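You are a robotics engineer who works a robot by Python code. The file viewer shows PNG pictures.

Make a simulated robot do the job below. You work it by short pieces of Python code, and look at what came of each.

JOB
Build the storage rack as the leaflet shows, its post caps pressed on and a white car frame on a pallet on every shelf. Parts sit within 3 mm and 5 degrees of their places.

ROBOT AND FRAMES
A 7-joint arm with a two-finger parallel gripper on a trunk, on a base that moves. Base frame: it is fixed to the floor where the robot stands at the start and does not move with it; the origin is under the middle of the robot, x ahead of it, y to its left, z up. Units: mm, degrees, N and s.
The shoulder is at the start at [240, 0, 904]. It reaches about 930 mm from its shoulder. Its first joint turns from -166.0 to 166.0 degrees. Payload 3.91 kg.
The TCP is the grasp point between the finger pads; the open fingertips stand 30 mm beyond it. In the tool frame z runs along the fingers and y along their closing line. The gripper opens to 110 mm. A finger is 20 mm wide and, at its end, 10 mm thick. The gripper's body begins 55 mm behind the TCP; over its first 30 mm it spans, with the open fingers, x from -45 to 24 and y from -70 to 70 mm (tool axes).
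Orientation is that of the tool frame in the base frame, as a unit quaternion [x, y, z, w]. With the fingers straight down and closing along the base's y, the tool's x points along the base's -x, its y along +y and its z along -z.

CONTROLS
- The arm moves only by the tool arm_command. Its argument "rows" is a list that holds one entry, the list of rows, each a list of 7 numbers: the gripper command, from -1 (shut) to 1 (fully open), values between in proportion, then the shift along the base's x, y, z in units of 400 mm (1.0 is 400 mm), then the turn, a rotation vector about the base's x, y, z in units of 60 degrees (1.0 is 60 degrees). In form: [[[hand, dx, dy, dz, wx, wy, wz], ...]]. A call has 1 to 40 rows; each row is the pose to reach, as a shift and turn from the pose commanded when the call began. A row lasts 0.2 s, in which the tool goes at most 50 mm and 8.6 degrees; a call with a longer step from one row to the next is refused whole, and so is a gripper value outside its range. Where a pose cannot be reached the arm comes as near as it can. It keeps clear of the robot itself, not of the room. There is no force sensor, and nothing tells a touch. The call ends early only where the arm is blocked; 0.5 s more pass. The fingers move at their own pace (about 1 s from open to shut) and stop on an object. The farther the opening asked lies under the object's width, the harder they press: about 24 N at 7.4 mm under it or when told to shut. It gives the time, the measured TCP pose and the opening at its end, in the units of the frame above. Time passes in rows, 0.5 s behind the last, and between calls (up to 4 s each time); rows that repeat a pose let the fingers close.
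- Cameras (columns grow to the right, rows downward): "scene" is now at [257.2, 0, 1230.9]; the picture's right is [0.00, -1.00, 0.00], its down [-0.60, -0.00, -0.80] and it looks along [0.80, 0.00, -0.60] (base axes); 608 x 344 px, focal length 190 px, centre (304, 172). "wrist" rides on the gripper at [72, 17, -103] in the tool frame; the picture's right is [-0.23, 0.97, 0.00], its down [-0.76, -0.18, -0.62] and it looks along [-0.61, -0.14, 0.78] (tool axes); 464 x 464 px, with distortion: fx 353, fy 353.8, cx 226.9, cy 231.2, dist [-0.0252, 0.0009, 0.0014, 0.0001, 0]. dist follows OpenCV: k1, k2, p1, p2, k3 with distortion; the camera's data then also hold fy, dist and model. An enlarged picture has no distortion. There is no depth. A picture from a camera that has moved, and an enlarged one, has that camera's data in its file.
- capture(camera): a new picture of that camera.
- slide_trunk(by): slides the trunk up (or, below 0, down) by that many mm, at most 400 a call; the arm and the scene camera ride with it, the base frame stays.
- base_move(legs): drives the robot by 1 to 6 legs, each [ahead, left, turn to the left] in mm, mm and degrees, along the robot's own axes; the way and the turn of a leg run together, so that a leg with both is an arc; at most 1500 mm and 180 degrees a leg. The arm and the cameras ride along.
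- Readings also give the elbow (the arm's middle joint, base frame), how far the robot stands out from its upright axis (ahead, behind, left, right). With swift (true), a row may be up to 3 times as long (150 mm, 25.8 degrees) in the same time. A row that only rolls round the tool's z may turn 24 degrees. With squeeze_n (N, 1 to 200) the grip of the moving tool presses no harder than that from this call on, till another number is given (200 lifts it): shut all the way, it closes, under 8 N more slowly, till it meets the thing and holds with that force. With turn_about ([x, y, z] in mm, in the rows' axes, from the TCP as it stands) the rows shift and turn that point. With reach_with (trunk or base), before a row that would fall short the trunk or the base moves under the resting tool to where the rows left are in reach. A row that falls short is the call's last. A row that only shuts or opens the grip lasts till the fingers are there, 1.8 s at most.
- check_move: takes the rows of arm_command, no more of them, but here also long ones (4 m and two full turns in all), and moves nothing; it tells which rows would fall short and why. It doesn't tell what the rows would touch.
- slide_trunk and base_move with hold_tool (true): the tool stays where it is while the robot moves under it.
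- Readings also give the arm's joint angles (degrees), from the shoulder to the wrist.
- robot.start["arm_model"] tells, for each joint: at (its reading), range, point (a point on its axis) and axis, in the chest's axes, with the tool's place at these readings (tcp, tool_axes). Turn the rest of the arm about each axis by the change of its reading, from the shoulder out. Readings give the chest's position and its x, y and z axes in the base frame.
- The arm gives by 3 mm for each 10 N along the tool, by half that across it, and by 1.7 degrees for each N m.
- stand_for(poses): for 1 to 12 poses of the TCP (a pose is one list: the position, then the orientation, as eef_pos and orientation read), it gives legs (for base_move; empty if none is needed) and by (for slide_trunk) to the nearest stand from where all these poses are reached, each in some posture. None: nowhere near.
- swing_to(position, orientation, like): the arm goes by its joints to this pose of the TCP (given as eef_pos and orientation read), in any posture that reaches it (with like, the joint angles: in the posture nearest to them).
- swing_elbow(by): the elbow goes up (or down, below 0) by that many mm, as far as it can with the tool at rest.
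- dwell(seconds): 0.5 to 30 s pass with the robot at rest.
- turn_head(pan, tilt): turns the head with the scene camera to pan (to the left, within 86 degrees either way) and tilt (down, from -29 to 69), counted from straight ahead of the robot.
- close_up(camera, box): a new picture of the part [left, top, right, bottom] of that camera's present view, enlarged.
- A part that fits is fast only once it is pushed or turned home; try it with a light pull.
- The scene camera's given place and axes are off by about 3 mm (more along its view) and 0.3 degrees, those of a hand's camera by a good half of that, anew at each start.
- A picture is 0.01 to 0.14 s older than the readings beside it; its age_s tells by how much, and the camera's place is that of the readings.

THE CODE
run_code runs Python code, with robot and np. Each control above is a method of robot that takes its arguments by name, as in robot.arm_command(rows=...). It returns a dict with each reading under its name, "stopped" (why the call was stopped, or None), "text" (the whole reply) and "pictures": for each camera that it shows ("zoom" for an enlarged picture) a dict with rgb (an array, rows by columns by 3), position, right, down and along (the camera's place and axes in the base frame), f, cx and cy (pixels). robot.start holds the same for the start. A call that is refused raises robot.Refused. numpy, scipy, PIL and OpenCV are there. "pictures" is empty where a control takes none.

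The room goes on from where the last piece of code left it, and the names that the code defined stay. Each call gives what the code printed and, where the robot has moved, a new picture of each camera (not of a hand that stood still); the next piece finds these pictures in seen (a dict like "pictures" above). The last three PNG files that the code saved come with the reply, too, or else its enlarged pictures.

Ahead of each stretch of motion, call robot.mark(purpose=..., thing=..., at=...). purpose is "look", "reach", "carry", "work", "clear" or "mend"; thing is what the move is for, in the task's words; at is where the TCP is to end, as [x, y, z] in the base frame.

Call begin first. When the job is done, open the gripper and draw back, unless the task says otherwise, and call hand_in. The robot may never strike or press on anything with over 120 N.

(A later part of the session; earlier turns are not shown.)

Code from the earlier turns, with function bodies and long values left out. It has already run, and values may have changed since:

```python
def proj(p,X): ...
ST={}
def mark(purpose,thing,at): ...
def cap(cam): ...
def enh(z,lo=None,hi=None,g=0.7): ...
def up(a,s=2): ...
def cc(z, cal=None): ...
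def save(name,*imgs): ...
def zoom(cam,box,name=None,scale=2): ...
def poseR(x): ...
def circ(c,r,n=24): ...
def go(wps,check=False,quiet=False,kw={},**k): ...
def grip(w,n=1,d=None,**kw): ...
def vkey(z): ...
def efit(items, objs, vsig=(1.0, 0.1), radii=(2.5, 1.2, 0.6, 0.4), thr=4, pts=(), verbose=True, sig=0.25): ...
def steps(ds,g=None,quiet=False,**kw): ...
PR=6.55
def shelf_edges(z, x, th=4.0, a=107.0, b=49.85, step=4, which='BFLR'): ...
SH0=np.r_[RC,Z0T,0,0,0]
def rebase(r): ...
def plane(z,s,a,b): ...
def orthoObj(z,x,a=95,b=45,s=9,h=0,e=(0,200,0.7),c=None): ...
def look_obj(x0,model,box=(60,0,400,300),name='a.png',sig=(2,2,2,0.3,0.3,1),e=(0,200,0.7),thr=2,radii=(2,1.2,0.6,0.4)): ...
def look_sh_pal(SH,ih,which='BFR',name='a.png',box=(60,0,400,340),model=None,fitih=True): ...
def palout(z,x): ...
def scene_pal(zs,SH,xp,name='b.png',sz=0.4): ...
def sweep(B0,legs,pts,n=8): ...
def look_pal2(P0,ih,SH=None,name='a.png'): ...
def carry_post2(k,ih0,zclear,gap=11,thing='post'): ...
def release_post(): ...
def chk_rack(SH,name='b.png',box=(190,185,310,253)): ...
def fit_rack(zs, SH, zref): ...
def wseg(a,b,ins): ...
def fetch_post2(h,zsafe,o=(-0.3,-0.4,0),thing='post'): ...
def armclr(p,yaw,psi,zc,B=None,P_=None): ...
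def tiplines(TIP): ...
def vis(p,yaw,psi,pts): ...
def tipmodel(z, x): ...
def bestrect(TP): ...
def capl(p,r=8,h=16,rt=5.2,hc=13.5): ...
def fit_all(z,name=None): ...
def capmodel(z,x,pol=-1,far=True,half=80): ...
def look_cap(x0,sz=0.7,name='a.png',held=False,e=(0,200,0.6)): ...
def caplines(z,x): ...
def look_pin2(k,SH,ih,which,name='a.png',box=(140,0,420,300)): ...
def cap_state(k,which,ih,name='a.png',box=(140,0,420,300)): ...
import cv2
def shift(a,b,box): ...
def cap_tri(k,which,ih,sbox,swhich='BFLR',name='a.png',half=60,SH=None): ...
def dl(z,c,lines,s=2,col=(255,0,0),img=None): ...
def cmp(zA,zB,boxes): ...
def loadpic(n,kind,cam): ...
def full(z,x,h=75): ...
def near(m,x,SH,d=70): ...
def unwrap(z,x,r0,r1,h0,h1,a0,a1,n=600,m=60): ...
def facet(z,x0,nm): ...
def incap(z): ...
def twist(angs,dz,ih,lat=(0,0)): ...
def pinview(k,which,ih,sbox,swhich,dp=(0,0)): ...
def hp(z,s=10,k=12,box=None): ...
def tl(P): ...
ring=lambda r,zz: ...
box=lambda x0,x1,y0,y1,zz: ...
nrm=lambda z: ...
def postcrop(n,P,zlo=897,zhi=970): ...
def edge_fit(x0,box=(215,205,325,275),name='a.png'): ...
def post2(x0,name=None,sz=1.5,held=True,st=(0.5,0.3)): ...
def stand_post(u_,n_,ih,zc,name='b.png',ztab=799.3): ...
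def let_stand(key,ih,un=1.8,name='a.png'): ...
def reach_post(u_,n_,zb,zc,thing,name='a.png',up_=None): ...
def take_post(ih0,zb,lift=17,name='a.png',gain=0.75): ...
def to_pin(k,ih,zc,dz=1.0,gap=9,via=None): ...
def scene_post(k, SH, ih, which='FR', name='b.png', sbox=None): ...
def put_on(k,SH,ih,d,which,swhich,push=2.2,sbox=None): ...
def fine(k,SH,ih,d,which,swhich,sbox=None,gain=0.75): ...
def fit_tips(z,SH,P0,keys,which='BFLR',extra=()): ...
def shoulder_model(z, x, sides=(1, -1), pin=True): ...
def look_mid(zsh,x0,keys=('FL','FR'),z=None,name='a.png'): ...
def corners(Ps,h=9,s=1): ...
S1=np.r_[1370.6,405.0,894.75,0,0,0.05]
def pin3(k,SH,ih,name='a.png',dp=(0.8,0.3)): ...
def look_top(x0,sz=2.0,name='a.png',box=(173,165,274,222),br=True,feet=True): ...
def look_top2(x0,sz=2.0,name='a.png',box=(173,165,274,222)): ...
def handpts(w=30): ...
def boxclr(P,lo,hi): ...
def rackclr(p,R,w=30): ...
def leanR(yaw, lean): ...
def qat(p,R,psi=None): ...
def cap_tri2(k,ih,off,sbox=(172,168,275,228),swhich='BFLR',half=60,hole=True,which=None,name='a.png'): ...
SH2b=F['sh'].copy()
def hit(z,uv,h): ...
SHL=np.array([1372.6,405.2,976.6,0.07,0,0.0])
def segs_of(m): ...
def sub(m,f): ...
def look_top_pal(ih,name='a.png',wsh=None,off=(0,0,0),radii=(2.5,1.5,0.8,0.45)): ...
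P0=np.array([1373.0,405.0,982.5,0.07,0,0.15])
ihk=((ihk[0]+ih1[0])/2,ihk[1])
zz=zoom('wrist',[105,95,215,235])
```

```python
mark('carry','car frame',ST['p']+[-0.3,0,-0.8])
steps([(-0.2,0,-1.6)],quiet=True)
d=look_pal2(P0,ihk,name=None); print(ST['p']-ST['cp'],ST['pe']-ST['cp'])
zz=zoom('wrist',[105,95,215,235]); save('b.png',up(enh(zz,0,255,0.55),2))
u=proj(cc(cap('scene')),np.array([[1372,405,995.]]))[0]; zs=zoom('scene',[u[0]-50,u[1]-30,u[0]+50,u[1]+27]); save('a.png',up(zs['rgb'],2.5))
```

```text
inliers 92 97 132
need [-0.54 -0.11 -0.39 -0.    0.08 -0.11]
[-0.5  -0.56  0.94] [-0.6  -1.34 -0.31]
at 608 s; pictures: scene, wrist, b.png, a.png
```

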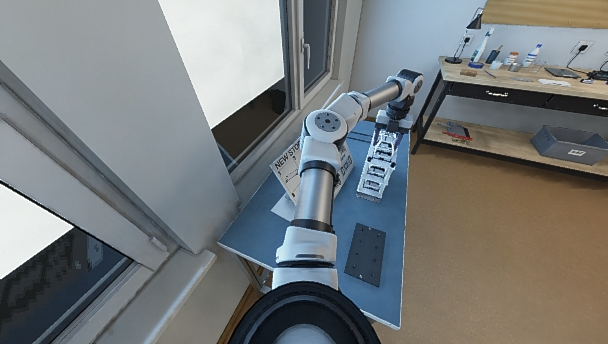

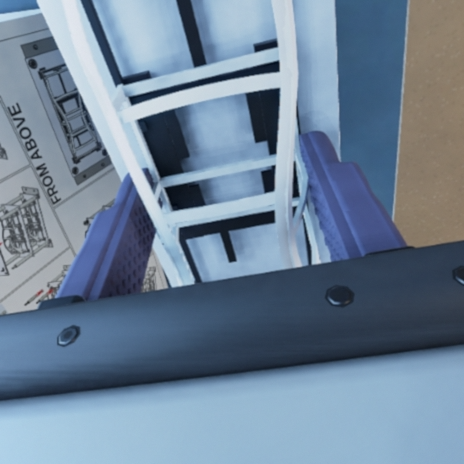

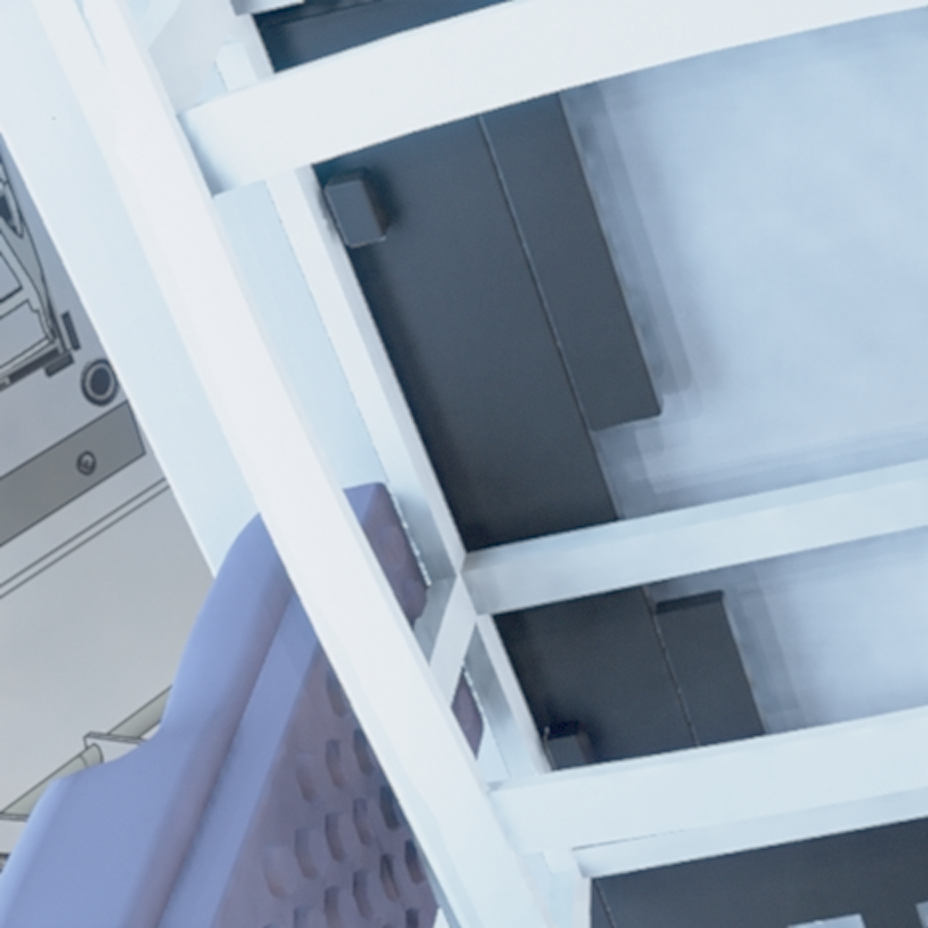

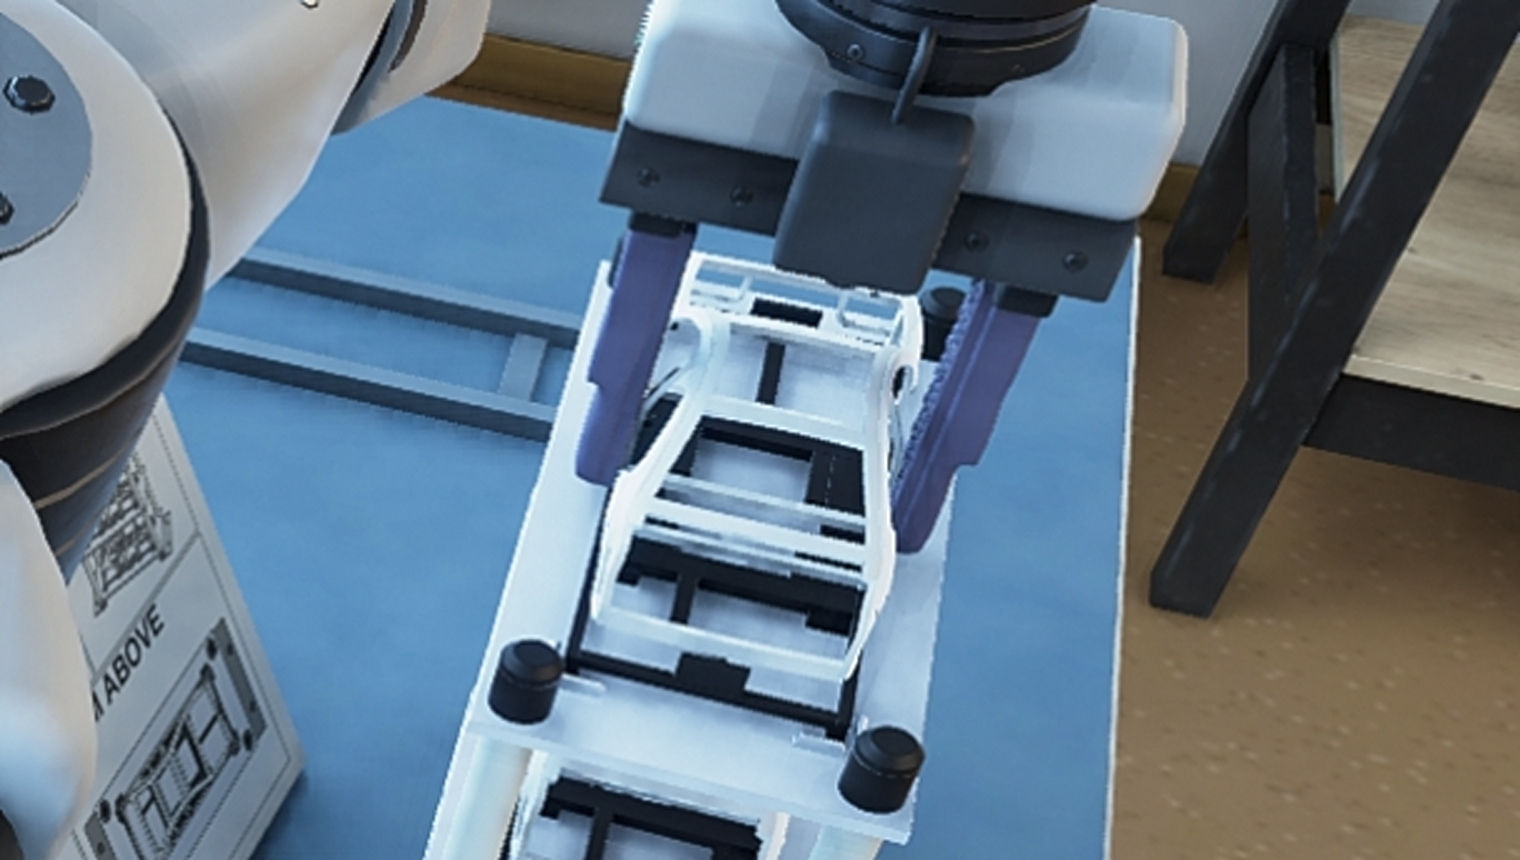

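```python
tgt=np.array([1345.,270,1125]); mark('clear','car frame',tgt)
grip(82,d=(0,0,0.5))
p=ST['p']
go([((p[0],p[1],1112),180,84),(tgt,150,100)],rad=[22],check=True)
u=proj(cc(cap('scene')),np.array([[1372,405,930.]]))[0]; zs=zoom('scene',[u[0]-70,u[1]-42,u[0]+70,u[1]+42]); save('a.png',up(zs['rgb'],2.5))
w=cap('wrist'); save('b.png',up(w['rgb'],2))
```

```text
grip 82 -> 81.5 None [1365.76  406.42 1016.23]
t 610.7 p [1345.67  269.05 1124.64] eef [1345.43  267.8  1125.  ] yaw 150.09 zaxis deg [-0.02  0.07] w 99.7 | q [ 19. 110.  95.  39.  74. 103.  -6.] elb [1044.  447. 1239.] chest z 1120.6 stopped None
   meas-cmd [-0.13 -0.48 -0.65] eef-cmd [-0.38 -1.72 -0.29] rot [0.1 0.1 0.2]
at 611 s; pictures: scene, wrist, a.png, b.png
```

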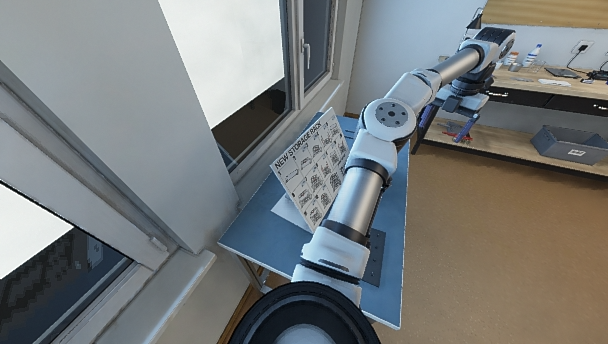

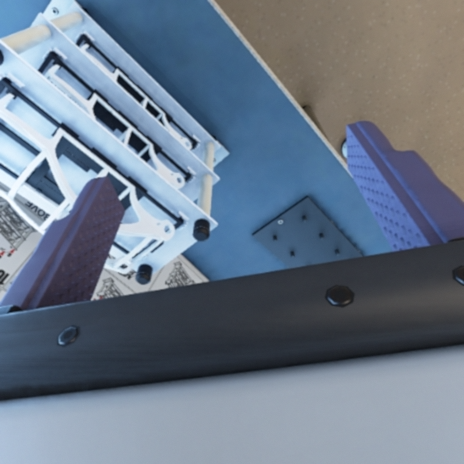

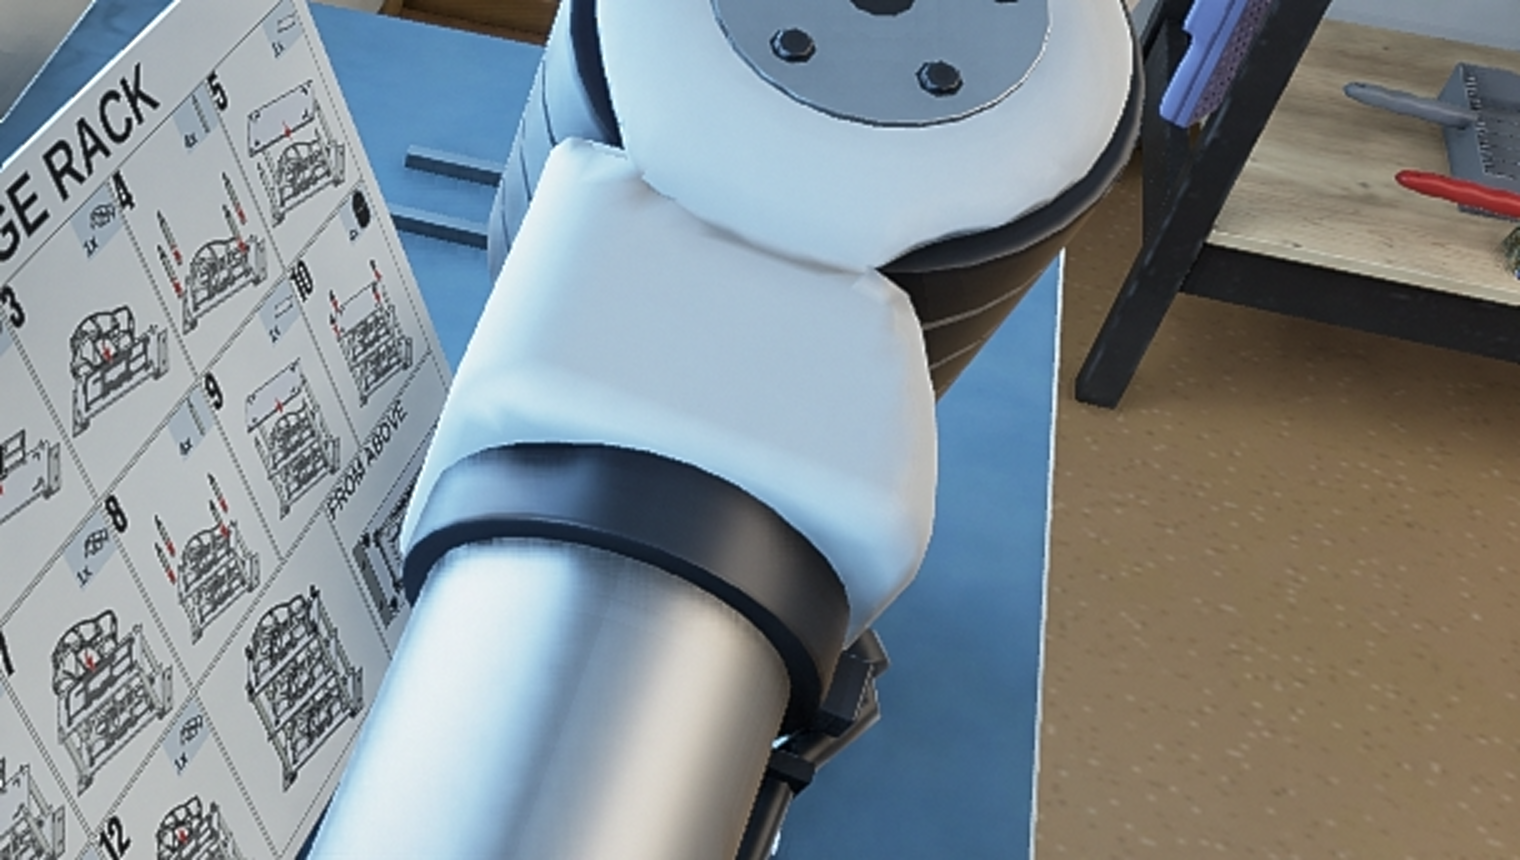

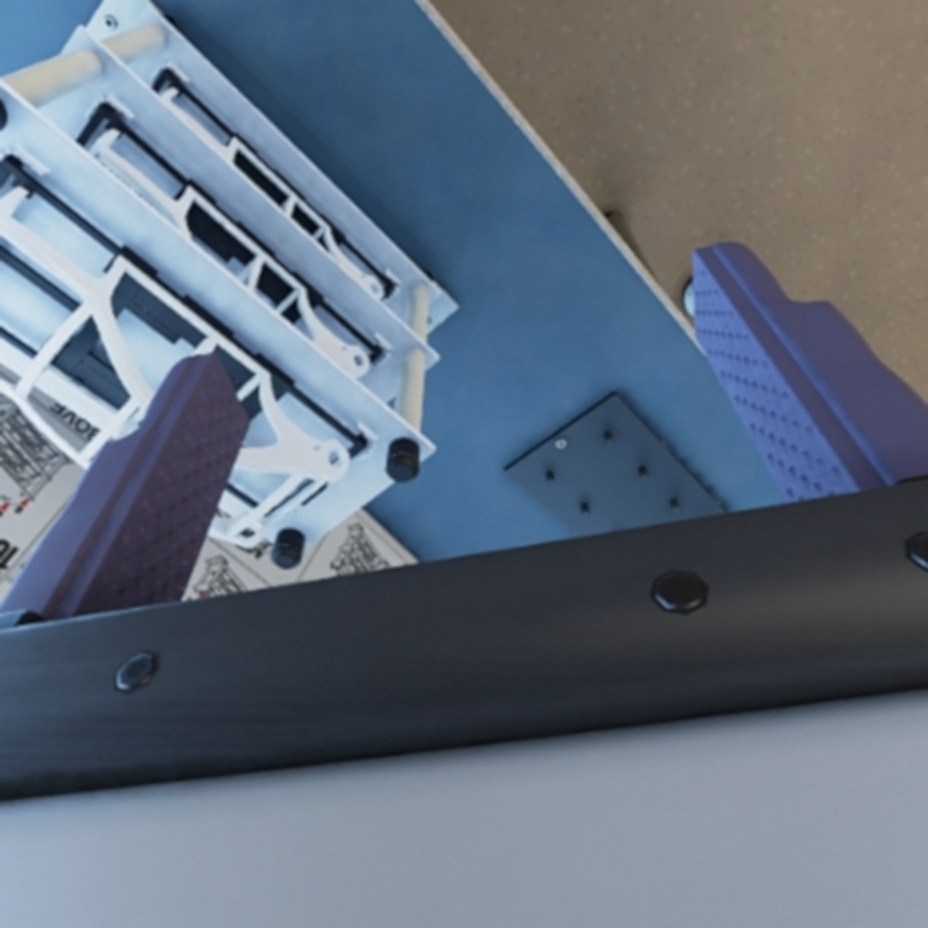

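```python
z=zoom('wrist',[0,0,240,240])
dL=SHL[:3]-SH2b[:3]; dL[2]=0.8
lv=[np.r_[SH0[:3]+dL,0,0,0.05],np.r_[S1[:3]+dL,0,0,0.05],np.r_[SH2b[:3]+dL,0,0,0.1]]
it=[(z,'t',shelf_edges(z,lv[2],which='FL',step=2.5)),(z,'m',shelf_edges(z,lv[1],which='F',step=2.5)),(z,'b',shelf_edges(z,lv[0],which='F',step=2.5))]
F=efit(it,{'t':(lv[2],[0.3]*3+[0.05]*3),'m':(lv[1],[0.3]*3+[0.05]*3),'b':(lv[0],[0.3]*3+[0.05]*3)},vsig=(2,0.15),radii=(3,1.5,0.8,0.5),thr=2)
def lines_at(x):
    tw=lambda P:np.array(P,float)@poseR(x).T+x[:3]
    L=[tw([(-107,-49.85,0),(107,-49.85,0)]),tw([(-82.55,-20,5.9),(-82.55,-32.7,5.9),(82.55,-32.7,5.9),(82.55,-20,5.9)]),
       tw([(-30.7,-31.55,5.9),(36.2,-31.55,5.9),(36.2,-31.55,8.4)]),tw([(-30.7,-31.55,5.9),(-30.7,-31.55,8.4)])]
    return L+[circ(tw([(sx*97,-40,0)])[0],PR) for sx in (1,-1)]
ims=[]
for box in ([0,20,120,140],[110,110,230,230],[40,70,160,190]):
    zz=zoom('wrist',box); a=up(zz['rgb'],2).copy(); c=F['_cam'](zz)
    for k in 'bmt':
        for l in lines_at(F[k]): cv2.polylines(a,[np.round(((proj(c,l)+0.5)*2-0.5)*16).astype(np.int32)],False,(255,40,0),1,cv2.LINE_AA,4)
    ims.append(a)
save('a.png',ims[0],ims[1]); save('b.png',ims[2],up(z['rgb'],2))
```

```text
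t [1372.58  405.15  976.42    0.      0.03    0.05] sd [0.3  0.25 0.29 0.05 0.05 0.04]
m [1372.39  404.86  895.6    -0.     -0.01    0.06] sd [0.3  0.2  0.29 0.05 0.05 0.04]
b [1372.99  404.66  815.34    0.     -0.01    0.09] sd [0.3  0.24 0.29 0.05 0.05 0.04]
 views [('wrist', [0.4, -1.54, -0.26, 0.1, -0.06, 0.04])]
 edges [('wrist', 't', '85/89/162', 0.05), ('wrist', 'm', '74/78/84', 0.08), ('wrist', 'b', '79/82/84', 0.04)] pts []
at 611 s; pictures: a.png, b.png
```

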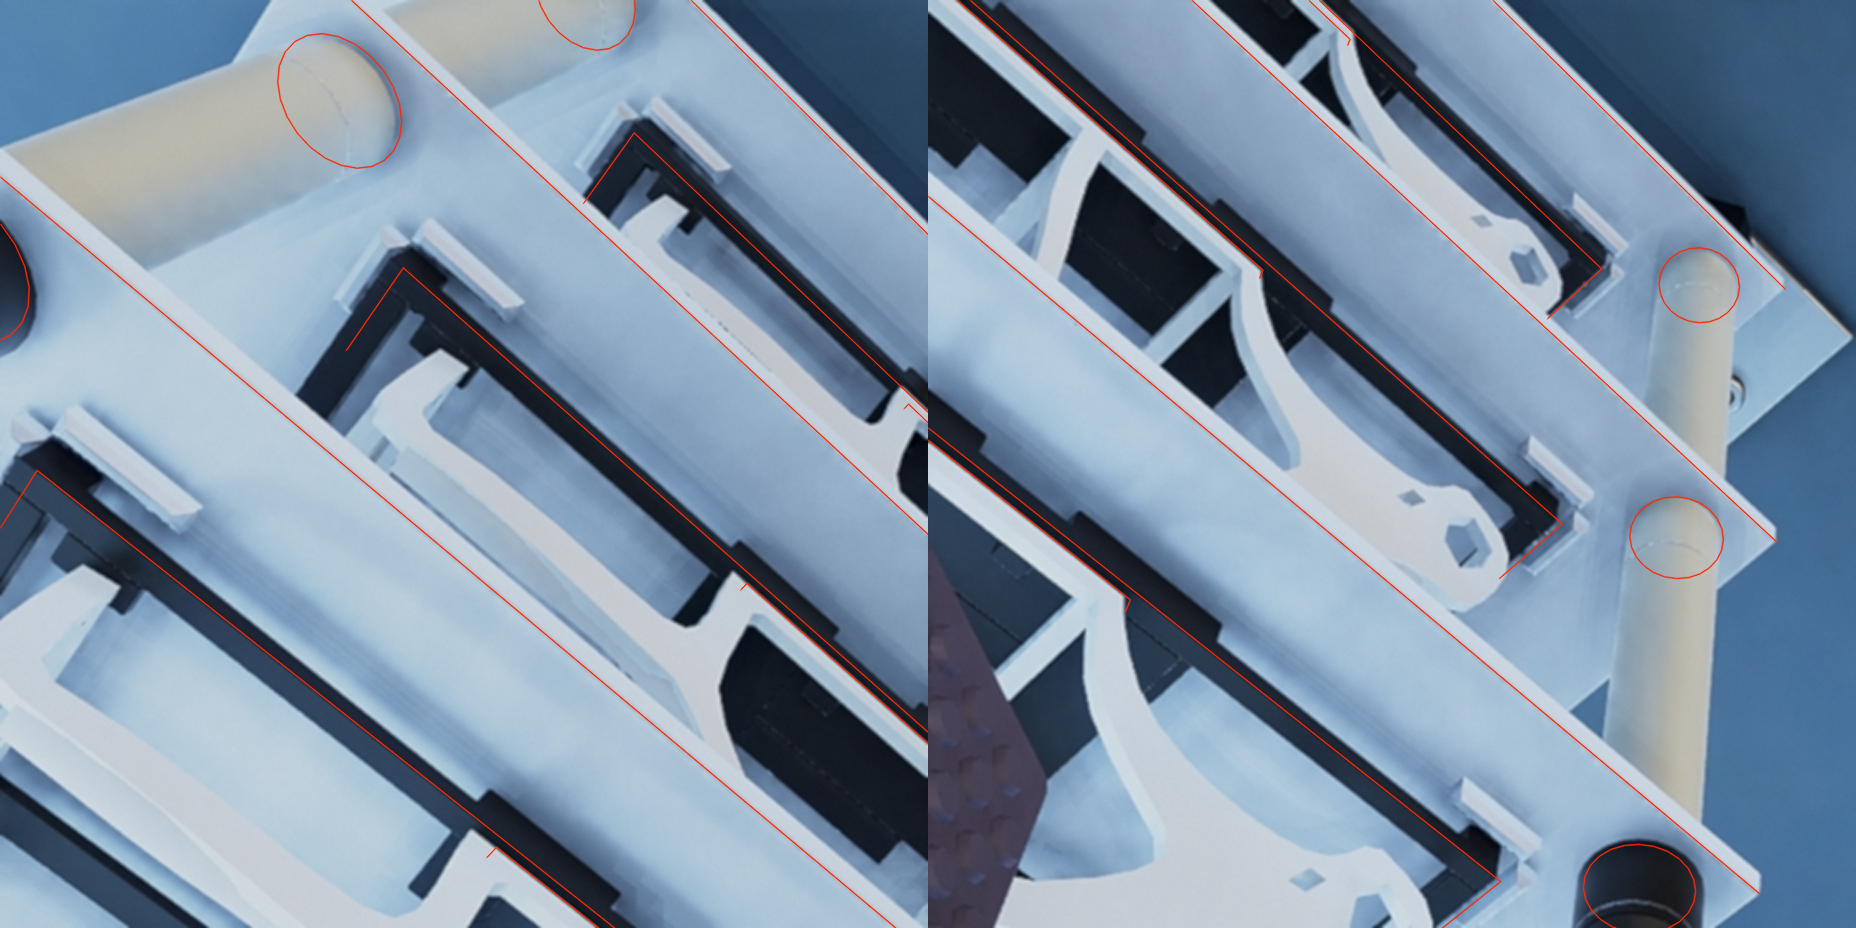

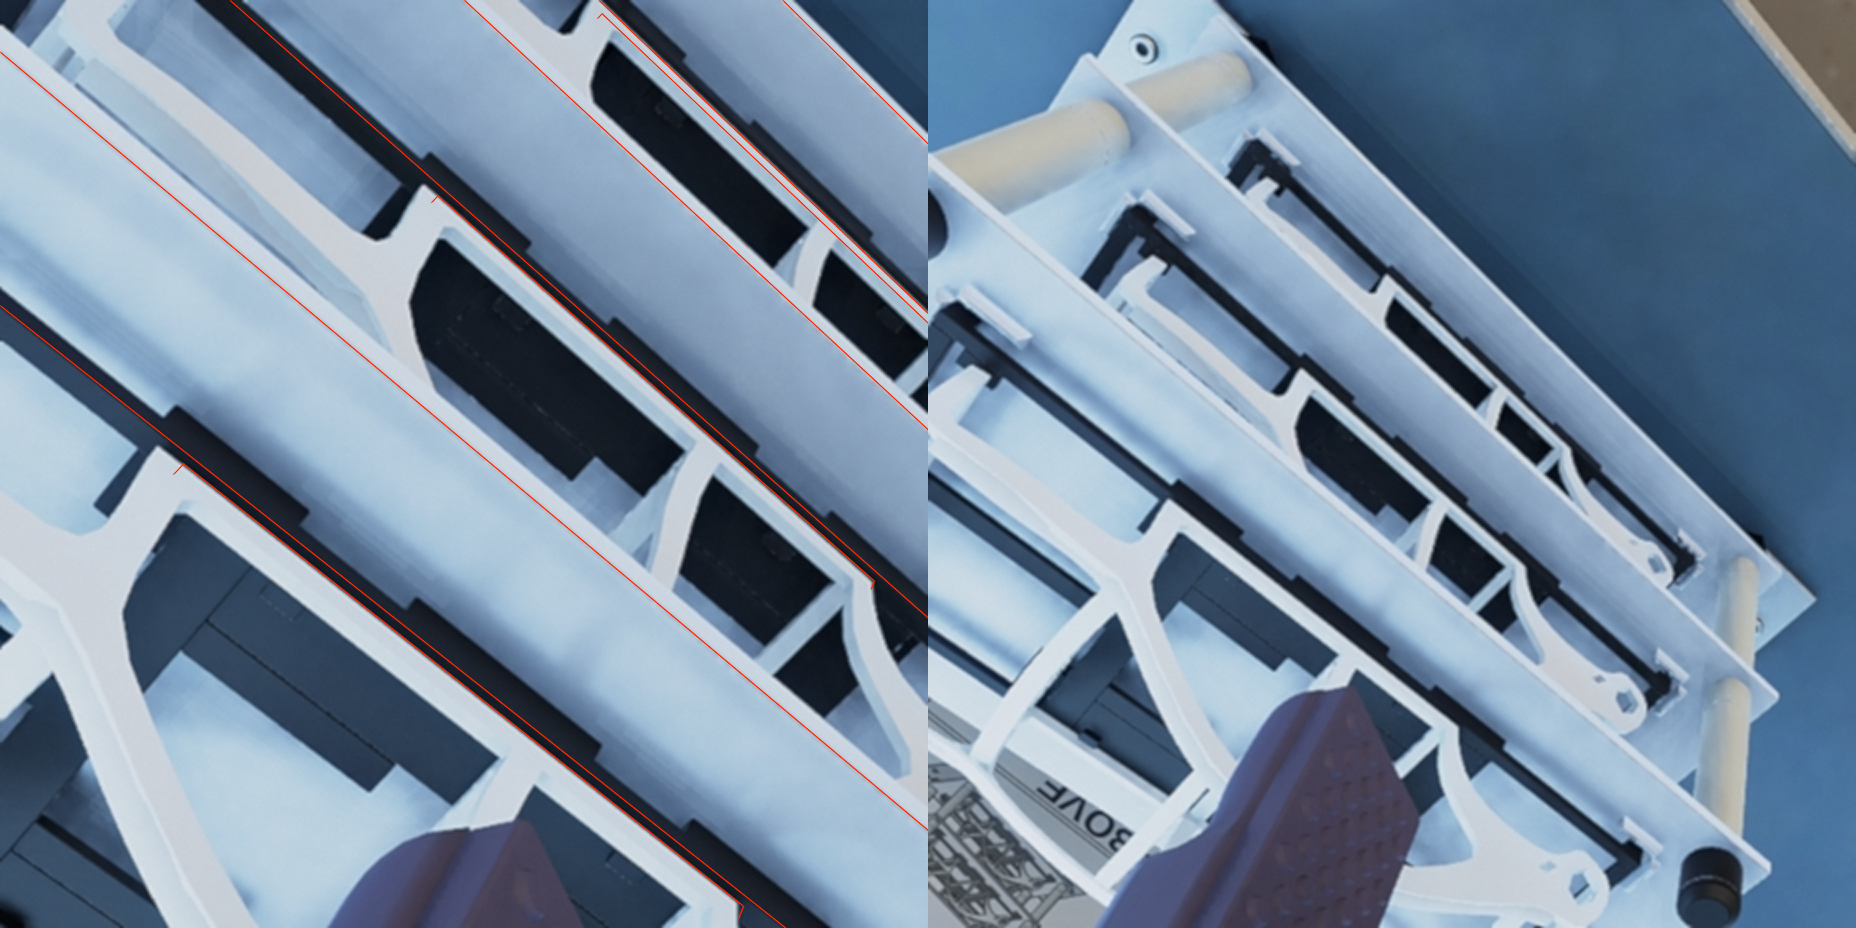

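Request:
hand_in()

```text
Handed in.
```

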